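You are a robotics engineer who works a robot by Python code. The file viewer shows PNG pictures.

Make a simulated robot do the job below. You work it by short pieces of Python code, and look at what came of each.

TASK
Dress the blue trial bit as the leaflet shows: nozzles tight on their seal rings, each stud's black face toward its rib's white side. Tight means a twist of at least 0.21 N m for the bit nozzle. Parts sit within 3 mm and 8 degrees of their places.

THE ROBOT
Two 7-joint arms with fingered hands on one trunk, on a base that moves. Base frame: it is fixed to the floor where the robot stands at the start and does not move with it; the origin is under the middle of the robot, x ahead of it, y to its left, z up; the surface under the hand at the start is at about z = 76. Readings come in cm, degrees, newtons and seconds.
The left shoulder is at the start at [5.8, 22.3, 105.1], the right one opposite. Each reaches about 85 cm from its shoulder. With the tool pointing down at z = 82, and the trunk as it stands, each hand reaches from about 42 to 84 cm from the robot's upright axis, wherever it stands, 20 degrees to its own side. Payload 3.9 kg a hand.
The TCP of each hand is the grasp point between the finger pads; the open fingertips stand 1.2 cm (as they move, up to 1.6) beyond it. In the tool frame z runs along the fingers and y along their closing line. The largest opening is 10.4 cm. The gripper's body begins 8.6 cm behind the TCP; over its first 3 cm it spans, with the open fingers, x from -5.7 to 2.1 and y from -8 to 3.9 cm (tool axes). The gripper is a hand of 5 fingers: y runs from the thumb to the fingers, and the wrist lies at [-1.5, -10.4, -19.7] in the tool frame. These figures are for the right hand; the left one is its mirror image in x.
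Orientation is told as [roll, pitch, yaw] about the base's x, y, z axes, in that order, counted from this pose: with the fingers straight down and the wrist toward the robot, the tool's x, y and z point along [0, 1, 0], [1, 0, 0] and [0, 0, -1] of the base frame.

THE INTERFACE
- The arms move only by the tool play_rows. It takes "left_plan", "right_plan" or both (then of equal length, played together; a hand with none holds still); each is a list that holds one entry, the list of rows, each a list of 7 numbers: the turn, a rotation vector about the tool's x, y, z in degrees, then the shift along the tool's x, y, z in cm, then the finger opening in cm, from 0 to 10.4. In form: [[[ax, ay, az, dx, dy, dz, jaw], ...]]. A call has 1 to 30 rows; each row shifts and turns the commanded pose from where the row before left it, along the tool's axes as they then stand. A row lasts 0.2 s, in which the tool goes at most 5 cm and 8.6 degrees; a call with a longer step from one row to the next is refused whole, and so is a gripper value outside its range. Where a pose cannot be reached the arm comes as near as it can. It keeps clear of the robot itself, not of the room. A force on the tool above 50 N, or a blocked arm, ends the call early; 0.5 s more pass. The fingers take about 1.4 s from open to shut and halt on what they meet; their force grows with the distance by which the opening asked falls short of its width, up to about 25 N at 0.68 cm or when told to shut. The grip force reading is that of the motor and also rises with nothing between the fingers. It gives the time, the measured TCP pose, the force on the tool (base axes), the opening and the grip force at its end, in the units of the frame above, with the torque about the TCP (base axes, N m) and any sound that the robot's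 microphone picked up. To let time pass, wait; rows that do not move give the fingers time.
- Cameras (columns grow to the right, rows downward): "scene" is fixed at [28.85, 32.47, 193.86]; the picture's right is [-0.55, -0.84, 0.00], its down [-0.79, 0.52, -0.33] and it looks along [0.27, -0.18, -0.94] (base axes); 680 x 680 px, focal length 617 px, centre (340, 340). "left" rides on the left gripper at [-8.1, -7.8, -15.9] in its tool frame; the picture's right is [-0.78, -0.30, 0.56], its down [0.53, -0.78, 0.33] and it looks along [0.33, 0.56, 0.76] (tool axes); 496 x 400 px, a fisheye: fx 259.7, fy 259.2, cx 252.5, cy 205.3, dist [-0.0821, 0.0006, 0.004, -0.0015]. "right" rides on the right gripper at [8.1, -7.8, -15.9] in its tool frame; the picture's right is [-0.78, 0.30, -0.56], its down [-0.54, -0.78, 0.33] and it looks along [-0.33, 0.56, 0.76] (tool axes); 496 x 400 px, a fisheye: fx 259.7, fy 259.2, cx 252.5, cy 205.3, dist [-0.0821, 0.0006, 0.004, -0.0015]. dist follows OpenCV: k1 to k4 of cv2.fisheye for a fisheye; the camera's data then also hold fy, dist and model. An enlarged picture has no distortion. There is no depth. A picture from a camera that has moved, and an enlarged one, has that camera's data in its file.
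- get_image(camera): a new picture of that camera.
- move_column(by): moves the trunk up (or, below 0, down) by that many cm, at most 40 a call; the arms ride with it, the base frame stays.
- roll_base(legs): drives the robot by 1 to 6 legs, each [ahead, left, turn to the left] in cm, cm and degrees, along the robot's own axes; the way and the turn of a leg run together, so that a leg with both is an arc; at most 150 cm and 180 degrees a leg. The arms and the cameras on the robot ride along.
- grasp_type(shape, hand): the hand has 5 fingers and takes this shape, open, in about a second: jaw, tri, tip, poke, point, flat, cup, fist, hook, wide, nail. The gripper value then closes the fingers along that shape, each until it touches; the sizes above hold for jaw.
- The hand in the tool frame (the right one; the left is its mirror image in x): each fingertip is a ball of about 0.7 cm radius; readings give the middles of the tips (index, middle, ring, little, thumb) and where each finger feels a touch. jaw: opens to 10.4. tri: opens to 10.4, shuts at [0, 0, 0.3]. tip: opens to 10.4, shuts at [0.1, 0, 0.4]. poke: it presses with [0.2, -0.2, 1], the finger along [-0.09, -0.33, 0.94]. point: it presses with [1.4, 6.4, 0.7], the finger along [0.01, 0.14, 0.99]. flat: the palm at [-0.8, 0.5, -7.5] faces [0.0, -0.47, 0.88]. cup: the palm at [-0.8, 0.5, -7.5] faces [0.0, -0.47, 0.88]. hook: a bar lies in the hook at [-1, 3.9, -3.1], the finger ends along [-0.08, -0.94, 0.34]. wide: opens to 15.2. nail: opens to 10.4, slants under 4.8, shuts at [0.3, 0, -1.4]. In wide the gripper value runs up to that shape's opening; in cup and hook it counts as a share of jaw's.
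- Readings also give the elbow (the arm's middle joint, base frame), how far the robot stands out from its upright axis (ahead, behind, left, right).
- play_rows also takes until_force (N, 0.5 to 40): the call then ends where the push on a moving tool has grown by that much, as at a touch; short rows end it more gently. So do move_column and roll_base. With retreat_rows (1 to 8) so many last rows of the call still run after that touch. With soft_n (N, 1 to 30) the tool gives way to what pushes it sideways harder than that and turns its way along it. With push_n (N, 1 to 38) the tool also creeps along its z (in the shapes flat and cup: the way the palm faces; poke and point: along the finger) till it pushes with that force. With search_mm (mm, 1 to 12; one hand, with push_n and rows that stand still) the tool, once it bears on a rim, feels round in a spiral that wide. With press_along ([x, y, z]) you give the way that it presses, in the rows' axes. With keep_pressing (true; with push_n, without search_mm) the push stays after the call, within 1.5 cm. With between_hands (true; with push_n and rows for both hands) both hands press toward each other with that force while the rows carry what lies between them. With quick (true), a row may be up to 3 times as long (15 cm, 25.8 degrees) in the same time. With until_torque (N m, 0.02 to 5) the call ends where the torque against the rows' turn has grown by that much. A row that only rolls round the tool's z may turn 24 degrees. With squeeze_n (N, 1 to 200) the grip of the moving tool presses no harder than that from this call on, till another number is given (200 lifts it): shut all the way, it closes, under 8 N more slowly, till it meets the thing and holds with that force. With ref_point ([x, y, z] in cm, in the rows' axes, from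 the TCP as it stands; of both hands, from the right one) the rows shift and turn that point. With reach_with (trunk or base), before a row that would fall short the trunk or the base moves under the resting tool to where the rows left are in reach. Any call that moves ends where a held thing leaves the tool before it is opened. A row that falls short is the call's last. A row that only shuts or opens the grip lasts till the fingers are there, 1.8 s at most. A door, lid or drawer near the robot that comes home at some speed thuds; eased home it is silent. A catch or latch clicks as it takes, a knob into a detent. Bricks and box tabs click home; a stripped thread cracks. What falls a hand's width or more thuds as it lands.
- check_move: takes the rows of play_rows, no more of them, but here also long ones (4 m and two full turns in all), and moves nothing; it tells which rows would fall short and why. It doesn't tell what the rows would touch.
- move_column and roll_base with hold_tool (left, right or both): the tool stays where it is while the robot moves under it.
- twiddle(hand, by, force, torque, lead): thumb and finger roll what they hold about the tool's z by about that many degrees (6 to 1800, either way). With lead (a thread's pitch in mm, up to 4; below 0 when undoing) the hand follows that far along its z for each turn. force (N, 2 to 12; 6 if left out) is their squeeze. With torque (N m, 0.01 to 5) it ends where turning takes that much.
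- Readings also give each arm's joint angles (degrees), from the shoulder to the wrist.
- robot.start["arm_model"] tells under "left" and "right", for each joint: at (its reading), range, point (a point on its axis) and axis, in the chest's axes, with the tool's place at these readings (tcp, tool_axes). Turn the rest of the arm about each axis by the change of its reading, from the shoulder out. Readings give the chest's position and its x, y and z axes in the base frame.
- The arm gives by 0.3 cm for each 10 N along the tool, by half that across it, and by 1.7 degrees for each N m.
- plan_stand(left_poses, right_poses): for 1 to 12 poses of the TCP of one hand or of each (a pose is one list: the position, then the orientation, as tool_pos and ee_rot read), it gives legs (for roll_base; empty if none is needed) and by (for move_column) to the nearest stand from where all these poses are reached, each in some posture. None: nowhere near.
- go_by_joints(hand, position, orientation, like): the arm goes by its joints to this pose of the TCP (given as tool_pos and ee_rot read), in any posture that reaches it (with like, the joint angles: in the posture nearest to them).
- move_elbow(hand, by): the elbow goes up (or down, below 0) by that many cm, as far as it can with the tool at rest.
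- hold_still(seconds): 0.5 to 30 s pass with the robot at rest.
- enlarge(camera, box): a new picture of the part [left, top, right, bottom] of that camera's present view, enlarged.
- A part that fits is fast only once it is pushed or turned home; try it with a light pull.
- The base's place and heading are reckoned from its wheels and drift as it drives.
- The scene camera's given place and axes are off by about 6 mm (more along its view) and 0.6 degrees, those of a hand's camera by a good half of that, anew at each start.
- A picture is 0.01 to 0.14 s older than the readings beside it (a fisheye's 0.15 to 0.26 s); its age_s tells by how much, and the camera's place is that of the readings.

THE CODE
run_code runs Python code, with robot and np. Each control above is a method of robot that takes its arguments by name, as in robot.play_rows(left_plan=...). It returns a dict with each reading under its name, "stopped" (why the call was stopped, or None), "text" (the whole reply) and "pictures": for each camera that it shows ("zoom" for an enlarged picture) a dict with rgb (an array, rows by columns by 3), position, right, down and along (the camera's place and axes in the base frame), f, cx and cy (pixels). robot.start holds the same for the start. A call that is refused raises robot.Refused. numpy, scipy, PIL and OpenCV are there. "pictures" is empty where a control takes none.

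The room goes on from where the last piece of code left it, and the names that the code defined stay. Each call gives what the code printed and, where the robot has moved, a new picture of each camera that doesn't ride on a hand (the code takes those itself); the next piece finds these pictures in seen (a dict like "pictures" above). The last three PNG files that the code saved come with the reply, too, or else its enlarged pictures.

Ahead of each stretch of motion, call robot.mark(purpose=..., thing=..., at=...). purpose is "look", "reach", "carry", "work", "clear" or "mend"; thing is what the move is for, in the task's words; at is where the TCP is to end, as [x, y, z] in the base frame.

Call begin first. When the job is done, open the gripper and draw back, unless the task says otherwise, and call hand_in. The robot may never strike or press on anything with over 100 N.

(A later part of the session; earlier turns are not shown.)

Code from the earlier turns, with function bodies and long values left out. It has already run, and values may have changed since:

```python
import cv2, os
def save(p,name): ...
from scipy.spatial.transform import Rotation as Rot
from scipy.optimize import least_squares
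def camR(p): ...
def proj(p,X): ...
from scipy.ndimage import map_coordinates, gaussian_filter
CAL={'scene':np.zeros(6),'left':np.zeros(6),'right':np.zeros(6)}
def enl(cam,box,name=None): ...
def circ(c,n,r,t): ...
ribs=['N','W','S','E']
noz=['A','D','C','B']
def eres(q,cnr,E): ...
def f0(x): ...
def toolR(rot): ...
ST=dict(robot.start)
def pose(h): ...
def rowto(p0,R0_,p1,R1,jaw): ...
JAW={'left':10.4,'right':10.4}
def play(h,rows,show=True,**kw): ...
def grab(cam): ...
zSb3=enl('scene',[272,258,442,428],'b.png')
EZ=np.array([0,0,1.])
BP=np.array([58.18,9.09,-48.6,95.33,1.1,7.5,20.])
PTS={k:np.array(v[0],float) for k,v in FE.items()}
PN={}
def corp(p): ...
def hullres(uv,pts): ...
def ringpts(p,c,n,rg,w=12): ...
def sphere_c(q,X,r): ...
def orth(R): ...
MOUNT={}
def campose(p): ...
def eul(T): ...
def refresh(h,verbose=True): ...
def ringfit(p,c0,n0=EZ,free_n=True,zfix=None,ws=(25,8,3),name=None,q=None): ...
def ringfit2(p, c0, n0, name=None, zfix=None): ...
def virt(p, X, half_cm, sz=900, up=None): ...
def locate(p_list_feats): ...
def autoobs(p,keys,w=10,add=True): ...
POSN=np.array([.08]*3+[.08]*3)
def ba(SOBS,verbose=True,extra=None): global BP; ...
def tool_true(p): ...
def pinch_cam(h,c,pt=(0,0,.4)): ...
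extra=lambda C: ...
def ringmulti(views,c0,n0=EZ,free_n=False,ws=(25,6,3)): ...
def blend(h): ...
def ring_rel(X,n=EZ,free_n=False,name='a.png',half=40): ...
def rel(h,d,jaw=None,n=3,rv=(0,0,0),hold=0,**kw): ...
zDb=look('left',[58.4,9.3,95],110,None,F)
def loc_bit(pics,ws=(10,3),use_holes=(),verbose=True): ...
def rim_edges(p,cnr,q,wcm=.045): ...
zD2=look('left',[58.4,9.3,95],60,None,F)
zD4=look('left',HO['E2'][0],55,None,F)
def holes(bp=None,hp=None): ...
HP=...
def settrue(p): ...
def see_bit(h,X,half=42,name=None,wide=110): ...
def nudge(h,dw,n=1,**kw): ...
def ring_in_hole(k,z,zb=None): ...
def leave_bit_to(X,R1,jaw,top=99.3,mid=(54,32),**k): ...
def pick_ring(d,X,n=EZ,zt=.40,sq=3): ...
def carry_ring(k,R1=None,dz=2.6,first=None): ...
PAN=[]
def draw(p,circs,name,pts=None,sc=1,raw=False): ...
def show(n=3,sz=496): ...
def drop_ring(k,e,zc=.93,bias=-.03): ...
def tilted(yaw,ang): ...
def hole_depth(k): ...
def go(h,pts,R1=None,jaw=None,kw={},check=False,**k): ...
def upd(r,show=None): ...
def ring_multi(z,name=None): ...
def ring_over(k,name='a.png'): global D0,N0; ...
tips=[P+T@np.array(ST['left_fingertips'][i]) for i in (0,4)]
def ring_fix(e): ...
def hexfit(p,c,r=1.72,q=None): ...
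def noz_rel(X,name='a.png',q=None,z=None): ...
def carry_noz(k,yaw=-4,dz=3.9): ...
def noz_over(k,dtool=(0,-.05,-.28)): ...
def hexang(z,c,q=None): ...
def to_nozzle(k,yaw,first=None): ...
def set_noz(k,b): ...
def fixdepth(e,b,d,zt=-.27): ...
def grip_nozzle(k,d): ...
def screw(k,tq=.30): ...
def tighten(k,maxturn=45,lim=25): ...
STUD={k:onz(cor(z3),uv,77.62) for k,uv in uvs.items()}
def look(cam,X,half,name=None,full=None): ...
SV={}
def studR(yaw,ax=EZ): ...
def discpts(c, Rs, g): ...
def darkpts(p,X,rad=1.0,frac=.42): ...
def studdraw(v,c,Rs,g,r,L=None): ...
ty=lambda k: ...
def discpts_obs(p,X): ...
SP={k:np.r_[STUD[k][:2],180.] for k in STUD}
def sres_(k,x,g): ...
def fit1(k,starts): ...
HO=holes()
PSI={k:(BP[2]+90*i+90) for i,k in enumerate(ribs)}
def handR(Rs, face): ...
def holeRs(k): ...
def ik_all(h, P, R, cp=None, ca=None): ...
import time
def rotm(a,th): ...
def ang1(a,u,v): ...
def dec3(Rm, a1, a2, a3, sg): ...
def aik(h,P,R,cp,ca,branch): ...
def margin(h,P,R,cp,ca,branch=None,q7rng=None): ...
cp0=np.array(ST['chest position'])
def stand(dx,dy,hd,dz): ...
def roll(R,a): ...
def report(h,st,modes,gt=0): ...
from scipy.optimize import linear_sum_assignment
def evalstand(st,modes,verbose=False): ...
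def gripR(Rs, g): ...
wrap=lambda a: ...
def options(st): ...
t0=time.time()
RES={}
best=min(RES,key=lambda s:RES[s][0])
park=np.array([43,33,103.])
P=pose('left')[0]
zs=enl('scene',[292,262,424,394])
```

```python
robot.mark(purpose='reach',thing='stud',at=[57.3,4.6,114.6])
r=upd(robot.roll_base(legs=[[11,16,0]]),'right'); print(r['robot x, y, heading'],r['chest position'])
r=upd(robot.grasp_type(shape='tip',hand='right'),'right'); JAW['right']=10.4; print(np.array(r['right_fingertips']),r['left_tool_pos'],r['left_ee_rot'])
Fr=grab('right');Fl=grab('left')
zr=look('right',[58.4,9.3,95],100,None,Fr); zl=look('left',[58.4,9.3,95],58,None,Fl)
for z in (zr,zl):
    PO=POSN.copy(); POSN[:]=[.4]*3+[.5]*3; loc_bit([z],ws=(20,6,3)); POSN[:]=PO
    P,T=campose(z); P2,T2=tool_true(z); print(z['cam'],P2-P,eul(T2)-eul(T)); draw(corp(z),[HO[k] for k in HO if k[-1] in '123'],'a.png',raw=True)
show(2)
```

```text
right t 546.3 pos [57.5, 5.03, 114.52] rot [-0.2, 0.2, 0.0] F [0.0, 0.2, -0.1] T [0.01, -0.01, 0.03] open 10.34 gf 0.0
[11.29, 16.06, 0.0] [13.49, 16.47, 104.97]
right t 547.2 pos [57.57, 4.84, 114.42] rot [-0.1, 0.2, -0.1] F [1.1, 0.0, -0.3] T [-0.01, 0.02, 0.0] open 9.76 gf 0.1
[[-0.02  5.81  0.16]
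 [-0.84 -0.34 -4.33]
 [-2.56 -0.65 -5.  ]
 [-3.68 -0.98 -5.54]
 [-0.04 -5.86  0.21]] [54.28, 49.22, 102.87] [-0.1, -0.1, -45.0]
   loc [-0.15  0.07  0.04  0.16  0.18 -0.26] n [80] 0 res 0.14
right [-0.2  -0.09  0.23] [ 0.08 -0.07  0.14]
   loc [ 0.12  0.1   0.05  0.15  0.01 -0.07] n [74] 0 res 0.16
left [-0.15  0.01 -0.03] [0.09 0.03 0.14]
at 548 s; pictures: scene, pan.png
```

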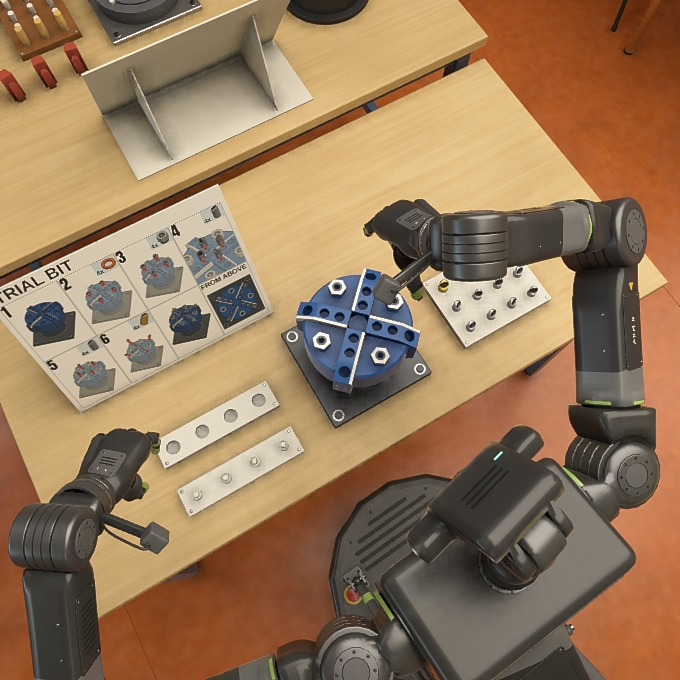

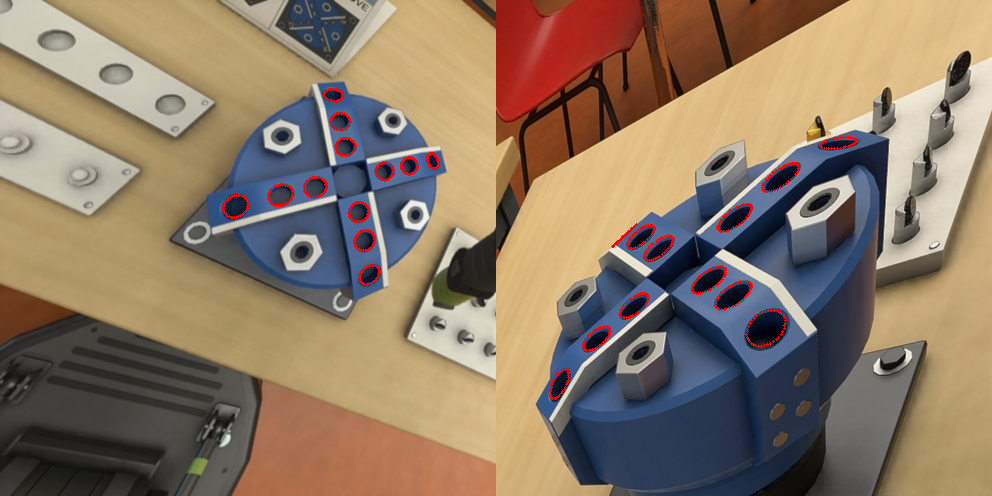

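```python
ODO=np.array([-.17,-.04,0])
_grab0=grab; _upd0=upd
def grab(cam):
    p=robot.get_image(camera=cam)['pictures'][cam]; p['cam']=cam
    if cam!='scene': p['position']=np.array(p['position'])+ODO
    return p
def enl(cam,box,name=None):
    p=robot.enlarge(camera=cam,box=[int(round(b)) for b in box])['pictures']['zoom']; p['cam']=cam
    if cam!='scene': p['position']=np.array(p['position'])+ODO
    if name: save(p,name)
    return p
def upd(r,show=None):
    _upd0(r,show)
    for h in ('left','right'):
        if h+'_tool_pos' in r: ST[h+'_tool_pos']=np.array(r[h+'_tool_pos'])+ODO
    return r
for h in ('left','right'): ST[h+'_tool_pos']=np.array(ST[h+'_tool_pos'])+ODO
Fr=grab('right'); zr=look('right',[58.4,9.3,95],100,None,Fr); ZR={k:look('right',HO[k+'2'][0],36,None,Fr) for k in ribs}
loc_bit([zr]+list(ZR.values()))
HP['rg']=1.05; HP['R2']=5.95; HP['R3']=9.05; HP['rs']=.91
def holes(bp=None,hp=None):
    bp=BP if bp is None else bp; hp=hp or HP; o={}; c=np.array([bp[0],bp[1],bp[3]])
    for i,k in enumerate(ribs):
        a=np.radians(bp[2]+90*i); e=np.array([np.cos(a),np.sin(a),0]); t=np.radians(25); n=np.cross(EZ,e)*hp.get('off',0)
        o[k+'1']=(c+n+hp['R1']*e,EZ,hp['rs']); o[k+'2']=(c+n+hp['R2']*e,EZ,hp['rs'])
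        o[k+'3']=(c+n+hp['R3']*e-EZ*(hp['R3']-bp[5])*np.tan(t),np.cos(t)*EZ+np.sin(t)*e,hp['rg'])
        a+=np.pi/4; e=np.array([np.cos(a),np.sin(a),0]); o[noz[i]]=(c+hp['Rn']*e-EZ*hp['dz'],EZ,hp['rn'])
    return o
ks=['R1','R2','R3','rs','rg','off']; pics=list(ZR.values())+[zD2,zD4,zDb]
for it in range(4):
    HO=holes(); QQ={id(p):corp(p) for p in pics}; EH=[(p,k,rim_edges(p,HO[k],QQ[id(p)],.05 if it<2 else .035)) for p in pics for k in HO if len(k)==2]
    def f(x):
        Hh=holes(hp={**HP,**dict(zip(ks,x))}); return np.concatenate([eres(QQ[id(p)],Hh[k],E) for p,k,E in EH if len(E)])
    s=least_squares(f,[HP[k] for k in ks],loss='cauchy',f_scale=.4); HP.update(dict(zip(ks,s.x)))
print({k:round(float(v),3) for k,v in HP.items()},np.median(abs(s.fun))); HO=holes()
def bore(k,d,r): return (HO[k][0]-HO[k][1]*d,HO[k][1],r)
for p,k in ((zD4,'E'),(ZR['S'],'S')):
    v=virt(p,(HO[k+'2'][0]+HO[k+'3'][0])/2,3.1,600); draw(v,[HO[k+'2'],HO[k+'3'],bore(k+'2',.12,.8),bore(k+'2',1.2,.8),bore(k+'3',.12,.95),bore(k+'3',1.4,.95)],'a.png',raw=True)
show(2,600)
```

```text
loc [ 0.03  0.    0.01  0.07 -0.01  0.03] n [80, 28, 28, 31, 30] 0 res 0.26
{'Rn': 7.197, 'dz': 1.409, 'R1': 3.297, 'R2': 5.996, 'R3': 9.093, 'rn': 1.386, 'rs': 0.918, 'off': -0.002, 'rg': 1.063} 0.26467643308267663
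at 550 s; pictures: pan.png
```

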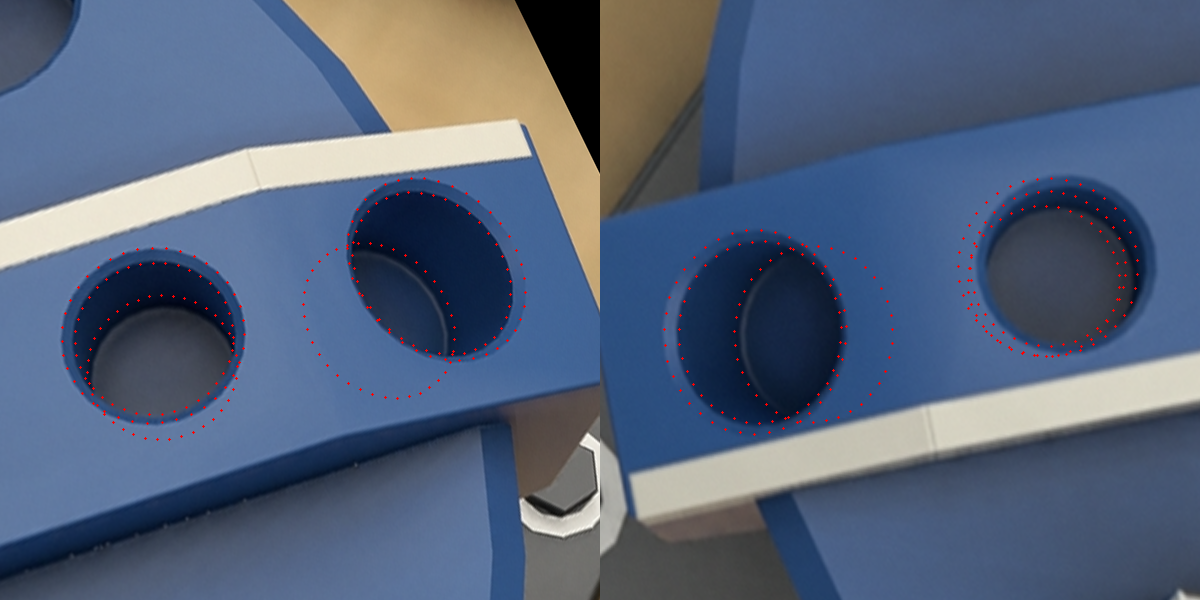

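```python
RH={}
def hole_at(k,R,off=0):
    i=ribs.index(k[0]); a=np.radians(BP[2]+90*i); e=np.array([np.cos(a),np.sin(a),0]); c=np.array([BP[0],BP[1],BP[3]])+np.cross(EZ,e)*off+R*e; t=np.radians(25)
    return (c,EZ,.918) if k[1]!='3' else (c-EZ*(R-BP[5])*np.tan(t),np.cos(t)*EZ+np.sin(t)*e,1.063)
pics=list(ZR.values())+[zD2,zD4,zDb,zSb3]; QQ={id(p):corp(p) for p in pics}; GB={id(p):gaussian_filter(p['rgb'][...,2].astype(float),.8) for p in pics}
t=np.linspace(0,2*np.pi,60,endpoint=False)
for k in [r+i for r in ribs for i in '123']:
    R0=HP['R'+k[1]]; sc=[]
    for R in np.arange(R0-.45,R0+.45,.02):
        c,n,r=hole_at(k,R); v=0
        for p in pics:
            ui,uo=[proj(QQ[id(p)],circ(c,n,rr,t))-.5 for rr in (r-.2,r+.04)]
            if uo.min()<0 or uo.max()>p['rgb'].shape[0]-1: continue
            v+=np.clip(map_coordinates(GB[id(p)],uo.T[::-1],order=1)-map_coordinates(GB[id(p)],ui.T[::-1],order=1),-10,25).mean()
        sc.append((v,R))
    x=np.array([max(sc)[1],0.]); x0=x[0]
    for w in (.06,.04,.035):
        EH=[(p,rim_edges(p,hole_at(k,*x),QQ[id(p)],w)) for p in pics]
        s=least_squares(lambda x:np.concatenate([eres(QQ[id(p)],hole_at(k,*x),E) for p,E in EH if len(E)]),x,loss='cauchy',f_scale=.4); x=s.x
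    RH[k]=x; HO[k]=hole_at(k,x[0]); print(k,round(x0,2),x.round(3).tolist(),round(np.median(abs(s.fun)),2),end='; ')
for k in ribs: draw(virt(ZR[k],HO[k+'2'][0],4.4,380),[HO[k+i] for i in '123'],'a.png',raw=True)
show(4,380)
```

```text
N1 3.15 [3.091, 0.003] 0.14; N2 5.85 [5.792, 0.009] 0.12; N3 8.96 [9.091, 0.006] 0.17; W1 3.35 [3.297, 0.009] 0.12; W2 6.05 [5.996, 0.011] 0.14; W3 8.92 [8.91, -0.017] 0.62; S1 3.23 [3.229, 0.003] 0.39; S2 5.91 [5.928, -0.001] 0.42; S3 9.02 [9.005, 0.032] 0.24; E1 3.41 [3.41, -0.0] 0.42; E2 6.09 [6.098, -0.019] 0.32; E3 9.08 [9.092, -0.006] 0.25;
at 550 s; pictures: pan.png
```

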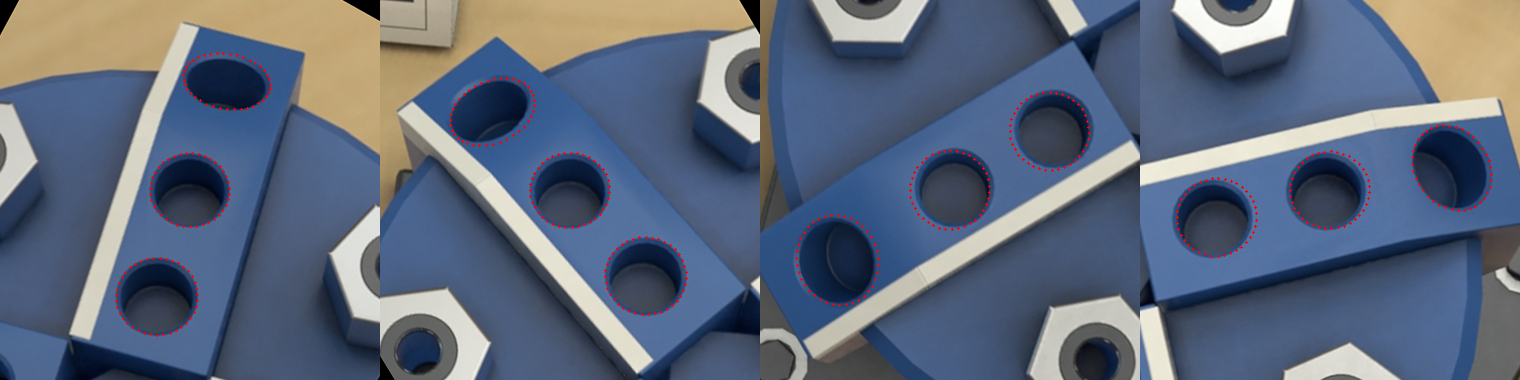

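```python
for k in [r+i for r in ribs for i in '123']:
    x=np.array([{'1':3.09,'2':5.79}[k[1]]+(.205 if k[0] in 'WE' else 0) if k[1]!='3' else 9.09,0.])
    for w in (.035,.03):
        EH=[(p,rim_edges(p,hole_at(k,*x),QQ[id(p)],w)) for p in pics]
        s=least_squares(lambda x:np.concatenate([eres(QQ[id(p)],hole_at(k,*x),E) for p,E in EH if len(E)]),x,loss='cauchy',f_scale=.4); x=s.x
    RH[k]=x; HO[k]=hole_at(k,x[0]); print(k,x.round(2).tolist(),round(np.median(abs(s.fun)),2),end='; ')
cp1=np.array(ST['chest position'])+ODO; print('\n',cp1-cp0)
RES['now']=options((11.1,16.3,0,-.3)); print(RES['now'])
```

```text
N1 [3.09, 0.0] 0.14; N2 [5.79, 0.01] 0.12; N3 [9.09, 0.0] 0.17; W1 [3.3, 0.01] 0.12; W2 [6.0, 0.01] 0.14; W3 [9.09, 0.01] 0.22; S1 [3.11, 0.0] 0.12; S2 [5.81, 0.0] 0.12; S3 [9.11, 0.0] 0.16; E1 [3.3, -0.01] 0.14; E2 [6.0, -0.01] 0.14; E3 [9.09, -0.01] 0.25; 
 [10.89 16.35 -0.43]
(np.float64(84.20588981911516), {'N1': ('f4', 45, -58, 27, 21, 1), 'N2': ('m2', 5, -99, 15, 10, 1), 'N3': ('g4', -170, 30, 18, 15, 0), 'W1': ('m3', 40, 10, 21, 31, 1), 'W2': ('f2', 40, -13, 17, 32, 1), 'W3': ('g1', 20, -9, 20, 18, 1), 'S1': ('m4', -10, 38, 22, 25, 1), 'S2': ('f3', 30, 52, 20, 25, 1), 'S3': ('g2', -40, 0, 22, 20, 1), 'E1': ('m1', -95, 16, 15, 18, 1), 'E2': ('f1', -165, -30, 13, 19, 1), 'E3': ('g3', -170, -48, 12, 13, 0)})
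at 550 s; pictures: none, as the robot has not moved
```

```python
PLAN={'N1':('f4',45),'W1':('m2',45),'S1':('m4',-92),'E1':('f3',-74),'E2':('m1',-122),'S2':('f2',-36),'W2':('f1',36),'N2':('m3',24)}
X=np.r_[SP['f4'][:2]+[0,-.1],82.3]; P=pose('right')[0]
robot.mark(purpose='reach',thing='stud',at=[X[0],X[1],78.9])
go('right',[[53,-14,110],X+[0,1,13],X+[0,0,4],X],toolR([0,0,45]),jaw=2.7,check=True)
Fr=grab('right'); Fl=grab('left'); P,T=campose(Fr); f=np.array(ST['right_fingertips']); print(f[[0,4]],P,eul(T))
zr=look('right',P-[0,0,1.6],46,None,Fr); zra=look('right',PTS['sb'],14,None,Fr); zrb=look('right',PTS['sc'],14,None,Fr)
loc_bit([look('left',[58.4,9.3,95],58,None,Fl)]); zl=look('left',P-[0,0,1.6],11,None,Fl); zs=look('scene',P-[0,0,1.6],20)
tips=[P+T@f[i] for i in (0,4)]
for z in (zr,zl,zs):
    v=virt(z,P-[0,0,1.6],3.2,500); draw(v,[sphere_c(v,X_,.7) for X_ in tips],'a.png',raw=True)
show(3,500)
```

```text
right hand would fall short: row 13, 14, 15, 16, 17, 18, 19, 20 (row 13: joint 7 at its end (1 is at the shoulder); short by 3.3 cm and 4.0 degrees; another posture of the arm reaches the last pose; with reach_with the robot looks for a place from which the rows are in reach)
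right fingertips at the last pose, as now bent (base frame): [[53.0, -23.7, 82.3], [49.3, -28.7, 87.2], [50.2, -30.0, 88.0], [50.9, -30.9, 88.7], [44.7, -32.0, 82.3]]
Traceback (most recent call last):
  File "code93", line 5, in <module>
    go('right',[[53,-14,110],X+[0,1,13],X+[0,0,4],X],toolR([0,0,45]),jaw=2.7,check=True)
    ~~^^^^^^^^^^^^^^^^^^^^^^^^^^^^^^^^^^^^^^^^^^^^^^^^^^^^^^^^^^^^^^^^^^^^^^^^^^^^^^^^^^
  File "code45", line 7, in go
    if 'every row is in reach' not in c['text']: print(c['text']); raise Exception('reach')
                                                                   ^^^^^^^^^^^^^^^^^^^^^^^^
Exception: reach
at 550 s; pictures: scene
```

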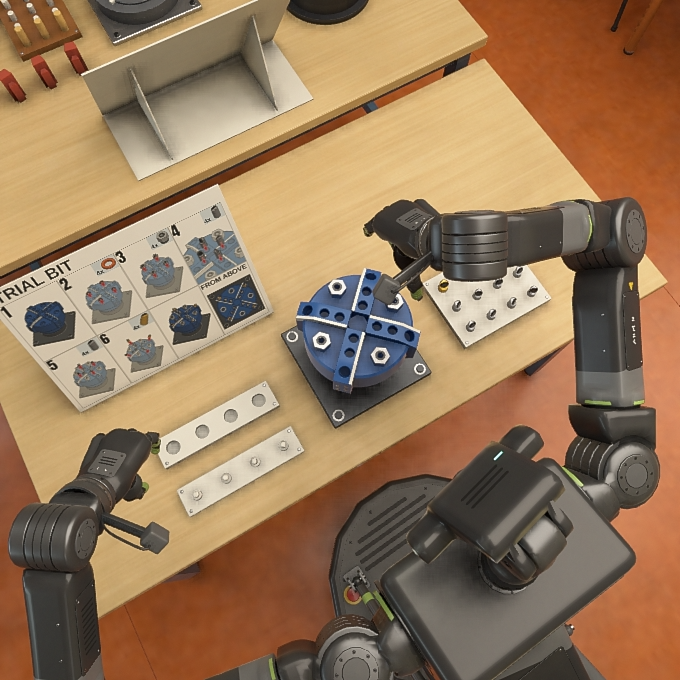

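```python
import re
def probe(seq,h='right'):
    p,R=pose(h); rows=[]
    for P_,R_ in seq: rows.append([float(x) for x in rowto(p,R,P_,R_,3)]); p,R=np.array(P_,float),R_
    t=robot.check_move(**{h+'_plan':[rows]})['text']
    if 'every row is in reach' in t: return None
    m=re.search(r'fall short: row (\d+)[^(]*\((.*?)[;]',t); return int(m.group(1))-1,m.group(2)[:32]
def sweep(P,y0,step,n,pre,Rf=lambda y:toolR([0,0,y])):
    ys=[y0+step*i for i in range(n)]; o=probe(pre+[(P,Rf(y)) for y in ys])
    return (ys[-1],'+') if o is None else ((ys[o[0]-len(pre)]-step) if o[0]>len(pre) else None,o[1][7:])
for k in ('f1','f4','m2','m4','g1','g4'):
    P=np.r_[SP[k][:2],79.]; pre=[(P+[0,0,20],toolR([0,0,0]))]
    print(k,sweep(P,0,4,16,pre),sweep(P,0,-8,26,pre))
for k in ('N1','N2','W1','W2','S1','S2','E1','E2'):
    P=HO[k][0]+[0,0,4]; pre=[(P+[0,0,5],toolR([0,0,0]))]
    print(k,sweep(P,0,4,18,pre),sweep(P,0,-6,26,pre))
for k in ('N3','W3','S3','E3'):
    P=HO[k][0]+HO[k][1]*4; pre=[(P+[0,0,5],toolR([0,0,0]))]; Rf=lambda y:gripR(holeRs(k),y-PSI[k[0]])
    print(k,'aligned',sweep(P,0,4,18,pre,Rf),sweep(P,0,-6,26,pre,Rf),'upright',sweep(P,0,4,18,pre),sweep(P,0,-6,26,pre))
```

```text
f1 (60, '+') (-200, '+')
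f4 (12, 'joint 7 at its end (1 is ') (-200, '+')
m2 (28, ' joint 7 at its end (1 is') (-200, '+')
m4 (12, 'joint 7 at its end (1 is ') (-200, '+')
g1 (32, ' joint 7 at its end (1 is') (-200, '+')
g4 (12, 'joint 7 at its end (1 is ') (-200, '+')
N1 (56, ' joint 7 at its end (1 is') (-150, '+')
N2 (52, ' joint 7 at its end (1 is') (-150, '+')
W1 (60, ' joint 7 at its end (1 is') (-144, ' joint 3, 6 at its end (1')
W2 (60, ' joint 7 at its end (1 is') (-120, ' the arm would meet the r')
S1 (68, '+') (-150, '+')
S2 (68, '+') (-150, '+')
E1 (64, ' joint 7 at its end (1 is') (-150, '+')
E2 (64, ' joint 7 at its end (1 is') (-150, '+')
N3 aligned (44, ' joint 7 at its end (1 is') (-114, ' joint 3, 6 at its end (1') upright (48, ' joint 7 at its end (1 is') (-138, ' joint 3, 6 at its end (1')
W3 aligned (48, ' joint 7 at its end (1 is') (-54, ' the arm would meet the r') upright (56, ' joint 7 at its end (1 is') (-96, ' the arm would meet the r')
S3 aligned (68, '+') (-60, ' the arm would meet the r') upright (68, '+') (-150, '+')
E3 aligned (None, 'joint 4 at its end (1 is ') (None, 'joint 4 at its end (1 is ') upright (68, '+') (-150, '+')
at 557 s; pictures: scene
```

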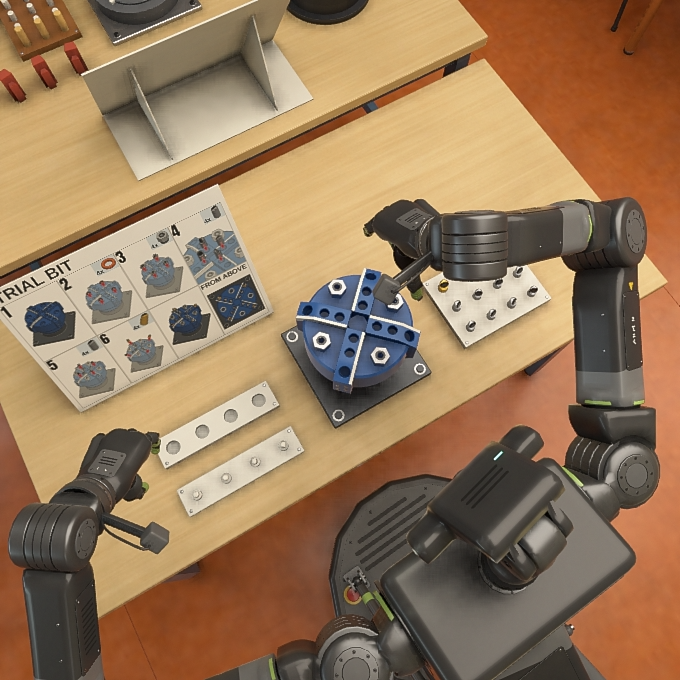

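```python
PLAN={'W1':('m4',-7),'S1':('m3',-108),'E1':('f3',-71),'N1':('f4',-36),'N2':('m2',-35),'W2':('f1',-4),'S2':('f2',4),'E2':('m1',-160)}
X=np.r_[STUD['m4'][:2],82.3]; P=pose('right')[0]
robot.mark(purpose='reach',thing='stud',at=[X[0],X[1],78.9])
go('right',[[55,-14,110],X+[0,1,13],X+[0,0,4],X],toolR([0,0,-7]),jaw=2.7,check=True)
Fr=grab('right'); Fl=grab('left'); P,T=campose(Fr); f=np.array(ST['right_fingertips']); print(f[[0,4]],P,eul(T))
zr=look('right',P-[0,0,1.6],46,None,Fr); zra=look('right',PTS['sb'],14,None,Fr); zrb=look('right',PTS['sa'],14,None,Fr)
loc_bit([look('left',[58.4,9.3,95],58,None,Fl)]); zl=look('left',P-[0,0,1.6],11,None,Fl); zs=look('scene',P-[0,0,1.6],20)
tips=[P+T@f[i] for i in (0,4)]
for z in (zr,zl,zs):
    v=virt(z,P-[0,0,1.6],3.2,500); draw(v,[sphere_c(v,X_,.7) for X_ in tips],'a.png',raw=True)
show(3,500)
```

```text
right t 561.9 pos [54.07, -28.17, 82.38] rot [-0.1, 0.2, -7.0] F [-0.1, 0.3, 0.3] T [-0.01, 0.0, -0.05] open 2.67 gf 0.1
   rows 20 err [-0.15 -0.04  0.08] [-0.07  0.21  0.  ] q [95.9, 97.0, -90.0, 121.1, -114.0, 55.5, -141.3]
[[-0.06  2.07  0.41]
 [ 0.07 -2.2   0.31]] [ 53.9  -28.07  82.42] [-0.02  0.15 -6.98]
   loc [ 0.05  0.08  0.09 -0.07 -0.05  0.01] n [74] 0 res 0.18
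at 562 s; pictures: scene, pan.png
```

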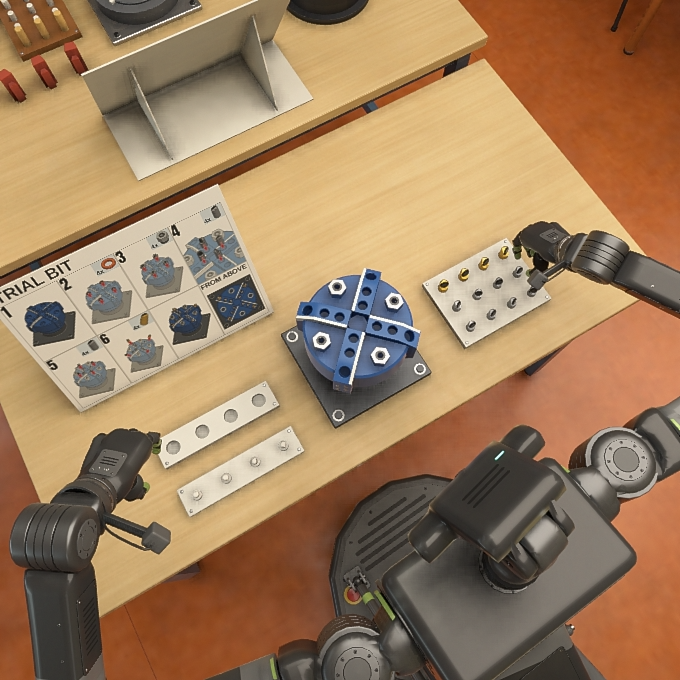

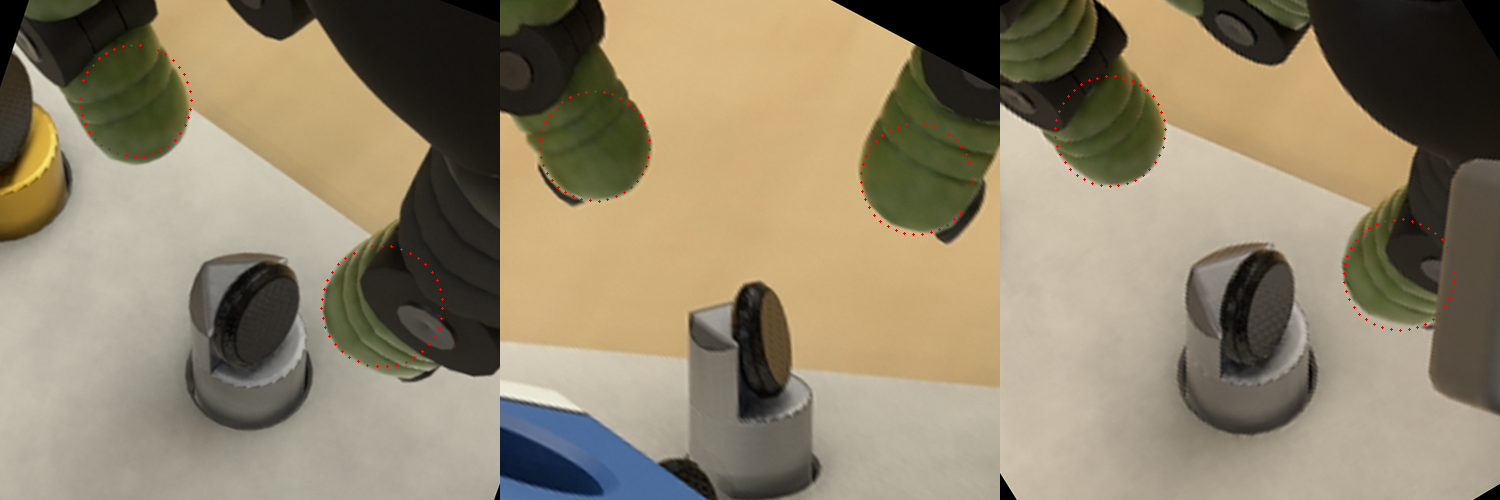

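```python
from scipy.optimize import minimize
# r, backing height, face fwd, face up, face radius, disc radius, rake, thickness, dip
G2={'s':np.array([.78,1.03,.33,-.2,.62,.73,12.,.3,.2]),'g':np.array([.92,1.15,.33,-.28,.76,.87,14.,.33,.22])}
def inside(X,g):
    r,hb,ff,fu,rf,ro,rk,th,dip=g; x,y,z=X[...,0],X[...,1],X[...,2]; rr=x*x+y*y<(r-.02)**2
    n=np.array([np.cos(np.radians(rk)),0,np.sin(np.radians(rk))]); D=X-[ff,0,fu]; dn=D@n; d2=(D*D).sum(-1)-dn*dn
    return (rr&(z<-hb-.02))|(rr&(x<-.02)&(z<-.03-dip*np.maximum(0,abs(y)-x-r)/(.41*r)))|((dn<-.02)&(dn>-th)&(d2<(np.minimum(ro,rf-dn*1.3)-.02)**2))
def stud_edges(g,camL,low=.85):
    r,hb,ff,fu,rf,ro,rk,th,dip=g; n=np.array([np.cos(np.radians(rk)),0,np.sin(np.radians(rk))]); fc=np.array([ff,0,fu]); Cs=[]
    t=np.linspace(0,2*np.pi,41); s=np.linspace(0,1,11)[:,None]; a,b,ap=np.array([0,r,0]),np.array([0,-r,0]),np.array([-r,0,0])
    Cs+=[circ(fc,n,rf,t),circ(fc-n*(ro-rf)*.8,n,ro,t),circ(fc-n*th,n,ro,t)]
    Cs+=[a+(ap-a)*s,b+(ap-b)*s,a+s*[0,0,-hb],b+s*[0,0,-hb]]
    u=np.linspace(-np.pi/2,np.pi/2,21); Cs.append(np.stack([r*np.cos(u),r*np.sin(u),0*u-hb],1))
    Cs.append(np.stack([-r*np.cos(u),r*np.sin(u),-dip*(np.cos(u)+abs(np.sin(u))-1)/.414],1))
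    d=camL[:2]/np.linalg.norm(camL[:2])
    for sg in (1,-1):
        e=sg*np.array([-d[1],d[0]])*r; z0=-dip if e[0]<0 else -hb; Cs.append(np.r_[e,z0]+np.linspace(0,1,15)[:,None]*[0,0,-hb-low-z0])
    P=np.vstack([(c[1:]+c[:-1])/2 for c in Cs]); Tn=np.vstack([c[1:]-c[:-1] for c in Cs]); return P,Tn
def visible(P,camL,g):
    d=camL-P; d/=np.linalg.norm(d,axis=1)[:,None]; return ~inside(P[:,None]+np.linspace(.05,2.6,44)[None,:,None]*d[:,None],g).any(1)
def prep(p,X,q=None,sz=260):
    v=virt(p,X,2.3,sz) if q is None else virt({**p,'_q':q},X,2.3,sz); im=np.sqrt(v['rgb'].astype(float)+8); v['G']={}
    for sg in (4.,2.,1.):
        L=gaussian_filter(im.mean(2),sg); v['G'][sg]=(np.gradient(L,axis=1)*sg,np.gradient(L,axis=0)*sg)
    c=gaussian_filter(v['rgb'].astype(float),(1,1,0)); gr=(c[...,1]>c[...,0]+4)&(c[...,1]>c[...,2]+20)
    v['ok']=1-cv2.dilate(gr.astype(np.uint8),np.ones((7,7),np.uint8)).astype(float); return v
def sscore(v,c,Rs,g,sg,vis=None,ret=False):
    camL=Rs.T@(v['position']-c); P,Tn=stud_edges(g,camL)
    if vis is None: vis=visible(P,camL,g)
    if ret: return vis,proj(v,c+P[vis]@Rs.T)
    P=P[vis];Tn=Tn[vis]; uv=proj(v,c+P@Rs.T); tg=proj(v,c+(P+Tn*.2)@Rs.T)-uv; ln=np.linalg.norm(tg,axis=1)+1e-6; co=[uv[:,1]-.5,uv[:,0]-.5]
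    gx,gy=[map_coordinates(a,co,order=1) for a in v['G'][sg]]; e=abs(gx*tg[:,1]-gy*tg[:,0])/ln
    return (np.tanh(e/.45)*map_coordinates(v['ok'],co,order=0)*np.minimum(ln,1.6)).sum()
def spose(x,R0_): return x[:3],Rot.from_rotvec(np.radians(np.r_[x[4:6]])@R0_[:,:2].T).as_matrix()@R0_@Rot.from_euler('z',x[3],degrees=True).as_matrix()
def sfit(vs,c0,R0_,t_,sig=(.3,.3,.3,15,.3),yaws=(0,),sgs=(4.,2.,1.)):
    g=G2[t_]; sd=np.r_[sig,sig[4]]; best=None; Cov=None
    for y0 in yaws:
        x=np.r_[c0,y0,0,0]
        for sg in sgs:
            c,Rs=spose(x,R0_); VIS=[sscore(v,c,Rs,g,sg,ret=True)[0] for v in vs]; st=np.minimum(np.array([.05,.05,.05,4,2,2])*sg/2,sd)
            f=lambda u:-sum(sscore(v,*spose(x+u*st,R0_),g,sg,w) for v,w in zip(vs,VIS))+(((x+u*st-np.r_[c0,0,0,0])/sd)**2).sum()*1.5
            s=minimize(f,np.zeros(6),method='Nelder-Mead',options=dict(initial_simplex=np.vstack([np.zeros(6),np.eye(6)]),xatol=.05,fatol=.02,maxfev=350)); x=x+s.x*st
        if best is None or s.fun<best[0]: best=(s.fun,x)
    return spose(best[1],R0_)+(round(-best[0],1),)
def sdraw(v,c,Rs,t_,sz=400):
    im=cv2.resize(v['rgb'],(sz,sz),interpolation=cv2.INTER_CUBIC)
    for u in sscore(v,c,Rs,G2[t_],1.,ret=True)[1]*sz/v['rgb'].shape[0]: cv2.circle(im,(int(u[0]),int(u[1])),1,(255,0,0),-1)
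    PAN.append(im)
facing=lambda Rs:np.degrees(np.arctan2(Rs[1,0],Rs[0,0]))%360
def gfit(vs,c,Rs,t_):
    for sg in (2.,1.,1.):
        g=G2[t_]; VIS=[sscore(v,c,Rs,g,sg,ret=True)[0] for v in vs]; st=np.r_[[.02]*6,2,.03,.03]*sg; n=len(vs)
        def un(u): return g+u[:9]*st,[c+u[13+3*i:16+3*i]*.02+u[9:12]*.02 for i in range(n)],Rs@Rot.from_euler('z',u[12]*2,degrees=True).as_matrix()
        def f(u):
            gg,cs,R_=un(u); return -sum(sscore(v,c_,R_,gg,sg,w) for v,w,c_ in zip(vs,VIS,cs))+(u[13:]**2).sum()*.15+(u[:9]**2).sum()*.03
        s=minimize(f,np.zeros(13+3*n),method='Powell',options=dict(maxfev=2500,xtol=.05,ftol=1e-4)); G2[t_],cs,Rs=un(s.x); c=np.mean(cs,0)
    return cs,Rs
t0=time.time(); c0=np.r_[STUD['m4'][:2],79.54]; vs=[prep(z,c0-[0,0,.5]) for z in (zr,zl,zs)]
c,Rs,sc=sfit(vs,c0,studR(173),'s'); print(c,facing(Rs),sc,time.time()-t0)
cs,Rs=gfit(vs,c,Rs,'s'); print(G2['s'],cs,facing(Rs),time.time()-t0)
for v,c in zip(vs,cs): sdraw(v,c,Rs,'s',500)
show(3,500)
```

```text
[ 53.9  -27.99  79.83] 174.73284067854593 324.3 1.0944011211395264
[ 0.79  1.03  0.36 -0.33  0.6   0.86 20.84  0.21  0.14] [array([ 53.86, -27.94,  79.82]), array([ 53.89, -27.98,  79.84]), array([ 53.93, -27.98,  79.86])] 176.93622593488308 8.133015394210815
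at 562 s; pictures: pan.png
```

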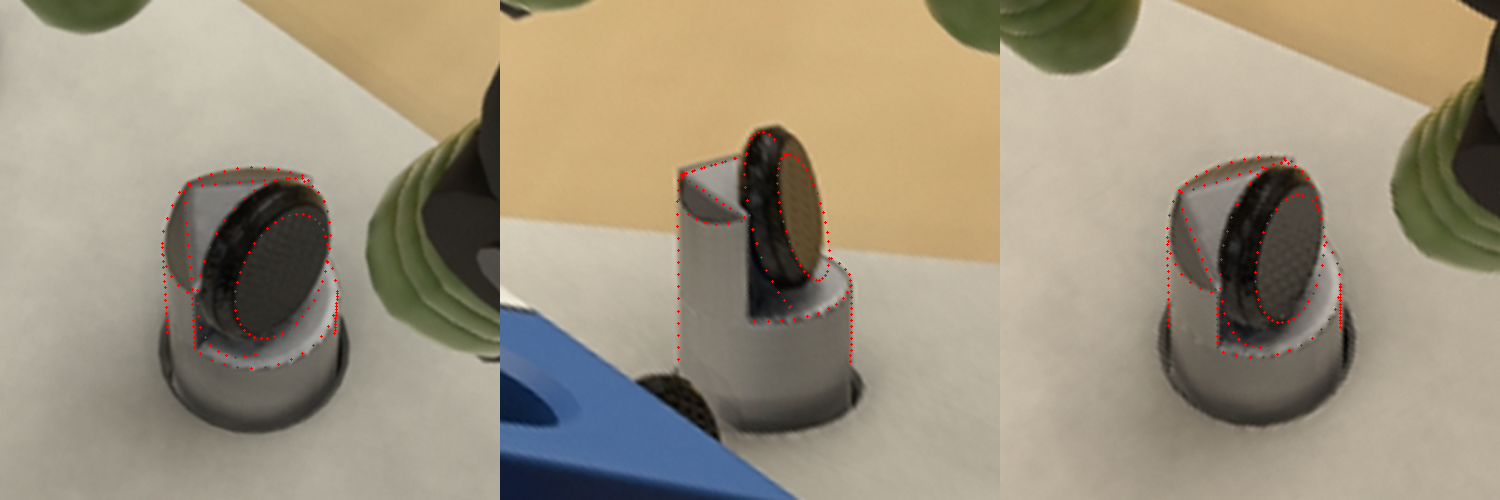

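```python
fp=[[(300,200),(329,240),(258,338),(234,295),(268,222),(305,302)],[(283,133),(312,283),(324,225),(278,180)],[(300,180),(323,225),(278,327),(255,275),(312,285),(270,213)]]
op=[[(290,180),(200,290),(240,205)],[(268,126),(240,165),(300,288)],[(290,166),(220,265),(245,195)]]
def dmodel(y,c,Rs):
    n=Rs@np.array([np.cos(np.radians(y[4])),0,np.sin(np.radians(y[4]))]); fc=c+Rs@np.array([y[0],0,y[1]]); t=np.linspace(0,2*np.pi,60,endpoint=False)
    return circ(fc,n,y[2],t),np.vstack([circ(fc-n*(y[3]-y[2])*.8,n,y[3],t),circ(fc-n*y[5],n,y[3],t),circ(fc,n,y[2],t)])
def f(y):
    r=[]
    for v,c,a,b in zip(vs,cs,fp,op):
        F_,O_=dmodel(y,c,Rs@Rot.from_euler('z',y[6],degrees=True).as_matrix()); r+=list(hullres(proj(v,F_),np.array(a)*.52))+list(hullres(proj(v,O_),np.array(b)*.52))
    return np.array(r)
s=least_squares(f,[.33,-.25,.65,.75,14,.3,0],loss='soft_l1'); print(s.x,np.std(s.fun)); y=s.x
G2['s']=np.array([.785,1.03,y[0],y[1],y[2],y[3],y[4],y[5],.14])
Rs=Rs@Rot.from_euler('z',y[6],degrees=True).as_matrix()
for i,v in enumerate(vs):
    o=sfit([v],cs[i],Rs,'s',sig=(.1,.1,.02,15,.2),yaws=(-6,6)); print(o[0],facing(o[1]),o[2]); sdraw(v,o[0],o[1],'s',500)
show(3,500)
```

```text
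[ 0.35 -0.21  0.69  0.75 13.57  0.31  0.74] 1.0817663295908735
[ 53.85 -27.94  79.82] 178.03227406607724 140.2
[ 53.89 -27.98  79.84] 178.23897749756307 124.6
[ 53.92 -27.97  79.86] 176.04377743836662 133.7
at 562 s; pictures: pan.png
```

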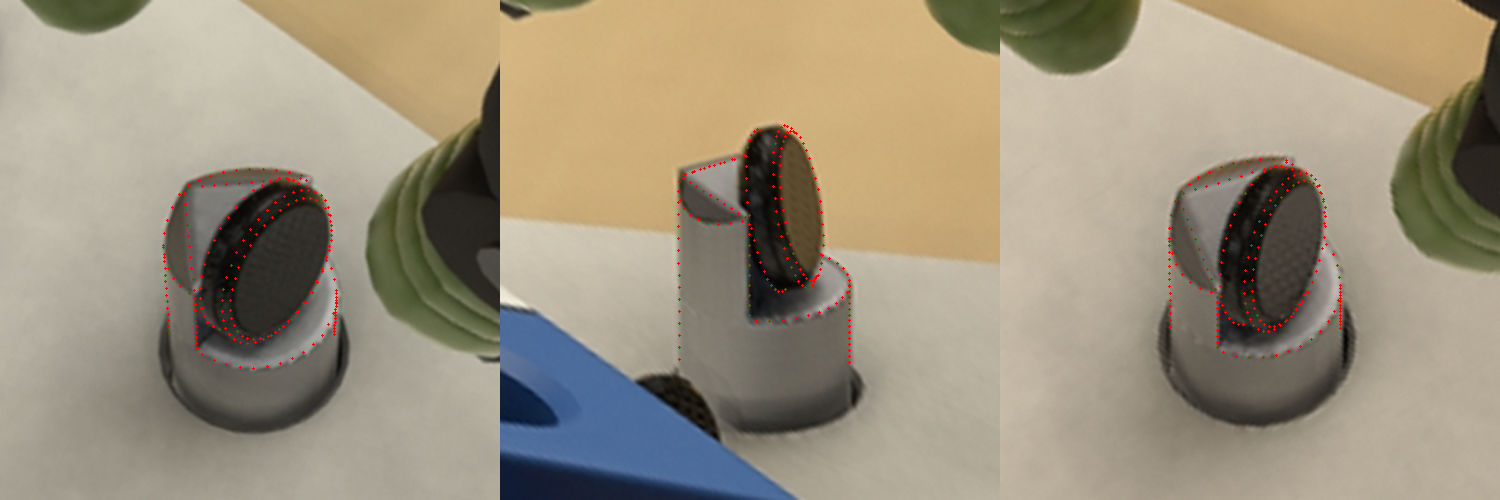

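```python
CAL['right']=CAL['right']+np.r_[0,0,0,orth(camR(Fr))@np.array([.045,-.043,.03])]
for k_ in list(PN):
    if k_[0]=='right': PN[k_]=PN[k_]-np.r_[0,0,0,orth(camR(Fr))@np.array([.045,-.043,.03])]
ZTOP={'s':79.84,'g':79.98}; G2['g']=G2['s']*[1.19,1.14,1.15,1.19,1.19,1.19,1,1.1,1.19]
vs=[prep(z,np.r_[STUD['g1'][:2],79.4]) for z in SV['g1']]
o=sfit(vs,np.r_[59.92,-13.44,79.95],studR(157),'g'); print('g1',o[0],facing(o[1]),o[2]); ZTOP['g']=o[0][2]
for v in vs: sdraw(v,o[0],o[1],'g',300)
SC={}
for k in STUD:
    c0=np.r_[STUD[k][:2],ZTOP[ty(k)]]; vv=[prep(z,c0-[0,0,.5]) for i,z in enumerate(SV[k]) if z is not None and not(k=='f4' and i==1)]
    o=sfit(vv,c0,studR(SP[k][2]),ty(k),sig=(.2,.2,.1,15,.3)); SC[k]=(o[0],facing(o[1])); print(k,o[0],round(SC[k][1],1),o[2],end='; ')
print()
ST['right_tool_pos']=np.array([53.91,-28.1,82.41])
tgt=np.array([53.89,-27.97,78.98]); robot.mark(purpose='reach',thing='stud',at=list(tgt))
go('right',[tgt+[0,0,1.7],tgt],toolR([0,0,-3]),jaw=2.4,vmax=1.3)
def stud_rel(c0,Rs0,t_,sig=(.25,.25,.12,10,.3),yaws=(0,),z=None,sz=400):
    if z is None: F=blend('right'); z=look('right',c0-Rs0[:,2]*.5,40,None,F)
    v=prep(z,c0-Rs0[:,2]*.5); c,Rs,sc=sfit([v],c0,Rs0,t_,sig=sig,yaws=yaws); P,T=tool_true(z); sdraw(v,c,Rs,t_,sz)
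    print('   stud',c,'facing',round(facing(Rs),1),'axis',Rs[:,2],'score',sc,'in tool',T.T@(c-P)); return T.T@(c-P),T.T@Rs,c,Rs
d,Rt,c,Rs=stud_rel(np.array([53.89,-27.97,79.84]),studR(177),'s',sz=300); show(4,380)
```

```text
g1 [ 59.97 -13.46  79.89] 158.46381731824044 496.7
g1 [ 59.96 -13.45  79.83] 158.0 494.8; g2 [ 59.64 -18.43  79.94] 179.2 298.7; g3 [ 59.31 -23.41  79.95] 188.9 281.5; g4 [ 58.98 -28.39  79.94] 203.2 243.4; m1 [ 54.94 -13.11  79.74] 203.4 243.5; m2 [ 54.58 -18.11  79.84] 147.7 263.1; m3 [ 54.28 -23.05  79.82] 161.2 261.5; m4 [ 53.96 -28.06  79.8 ] 179.3 249.4; f1 [ 49.97 -12.8   79.63] 179.5 253.2; f2 [ 49.63 -17.79  79.75] 189.1 233.0; f3 [ 49.31 -22.78  79.8 ] 204.4 221.1; f4 [ 48.95 -27.68  79.8 ] 146.1 143.0; 
right t 563.1 pos [54.06, -28.06, 79.1] rot [-0.1, 0.0, -3.1] F [0.1, 0.1, -0.7] T [-0.03, 0.0, 0.0] open 2.41 gf 0.0
   rows 4 err [ 0.   -0.13  0.12] [-0.1   0.01 -0.1 ] q [90.6, 95.9, -93.7, 118.8, -117.1, 46.5, -143.0]
   stud [ 53.91 -27.9   79.93] facing 180.0 axis [0. 0. 1.] score 119.3 in tool [ 0.01  0.   -0.83]
at 563 s; pictures: scene, pan.png
```

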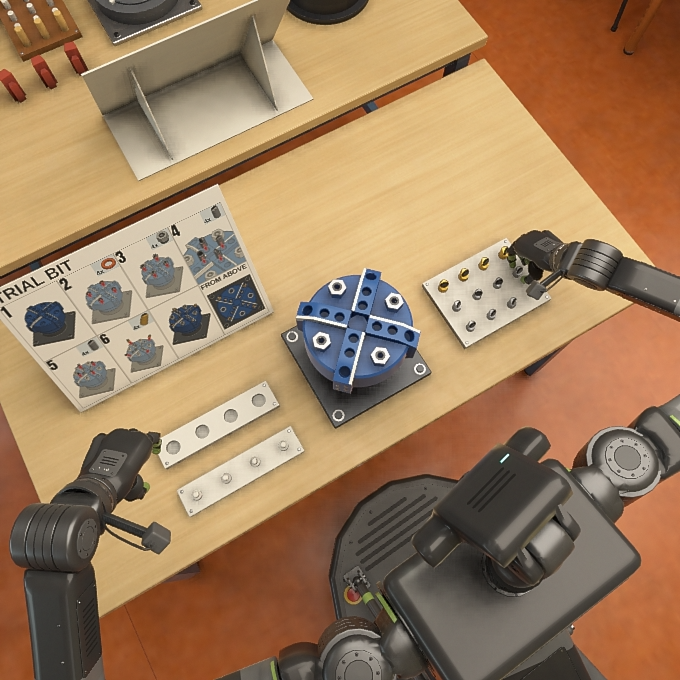

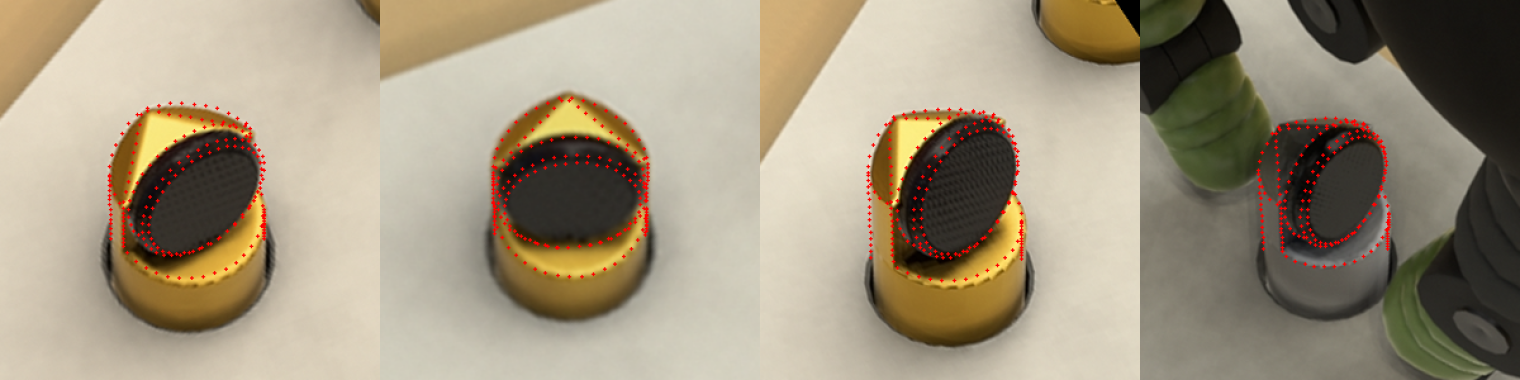

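```python
G2['g'][1]=1.27; ZTOP['g']=79.94
play('right',[[0,0,0,0,0,.1,2.4],[0,0,0,0,0,0,0]],squeeze_n=5); print(np.array(ST['right_fingertips'])[[0,4]])
d,Rt,c,Rs=stud_rel(np.array([53.89,-27.97,79.84]),studR(177),'s')
z=look('left',c,10); v=prep(z,c-[0,0,.5]); o=sfit([v],c,Rs,'s',sig=(.2,.2,.2,10,3)); print(o[0],facing(o[1]),o[1][:,2]); sdraw(v,o[0],o[1],'s'); show(2,450)
```

```text
right t 564.6 pos [53.99, -27.97, 78.92] rot [0.0, 0.0, -3.1] F [0.5, -0.5, 0.5] T [-0.02, -0.03, 0.0] open 1.03 gf 5.0
    right_touch: [[0.01, 0.79, 0.4], -, -, -, [-0.14, -0.82, 0.33]]
[[ 0.09  1.16  0.41]
 [ 0.07 -1.48  0.28]]
   stud [ 53.82 -27.98  79.85] facing 180.3 axis [-0.  0.  1.] score 111.5 in tool [-0.08 -0.07 -0.91]
[ 53.83 -27.92  79.8 ] 178.2861923560336 [-0.02 -0.03  1.  ]
at 565 s; pictures: scene, pan.png
```

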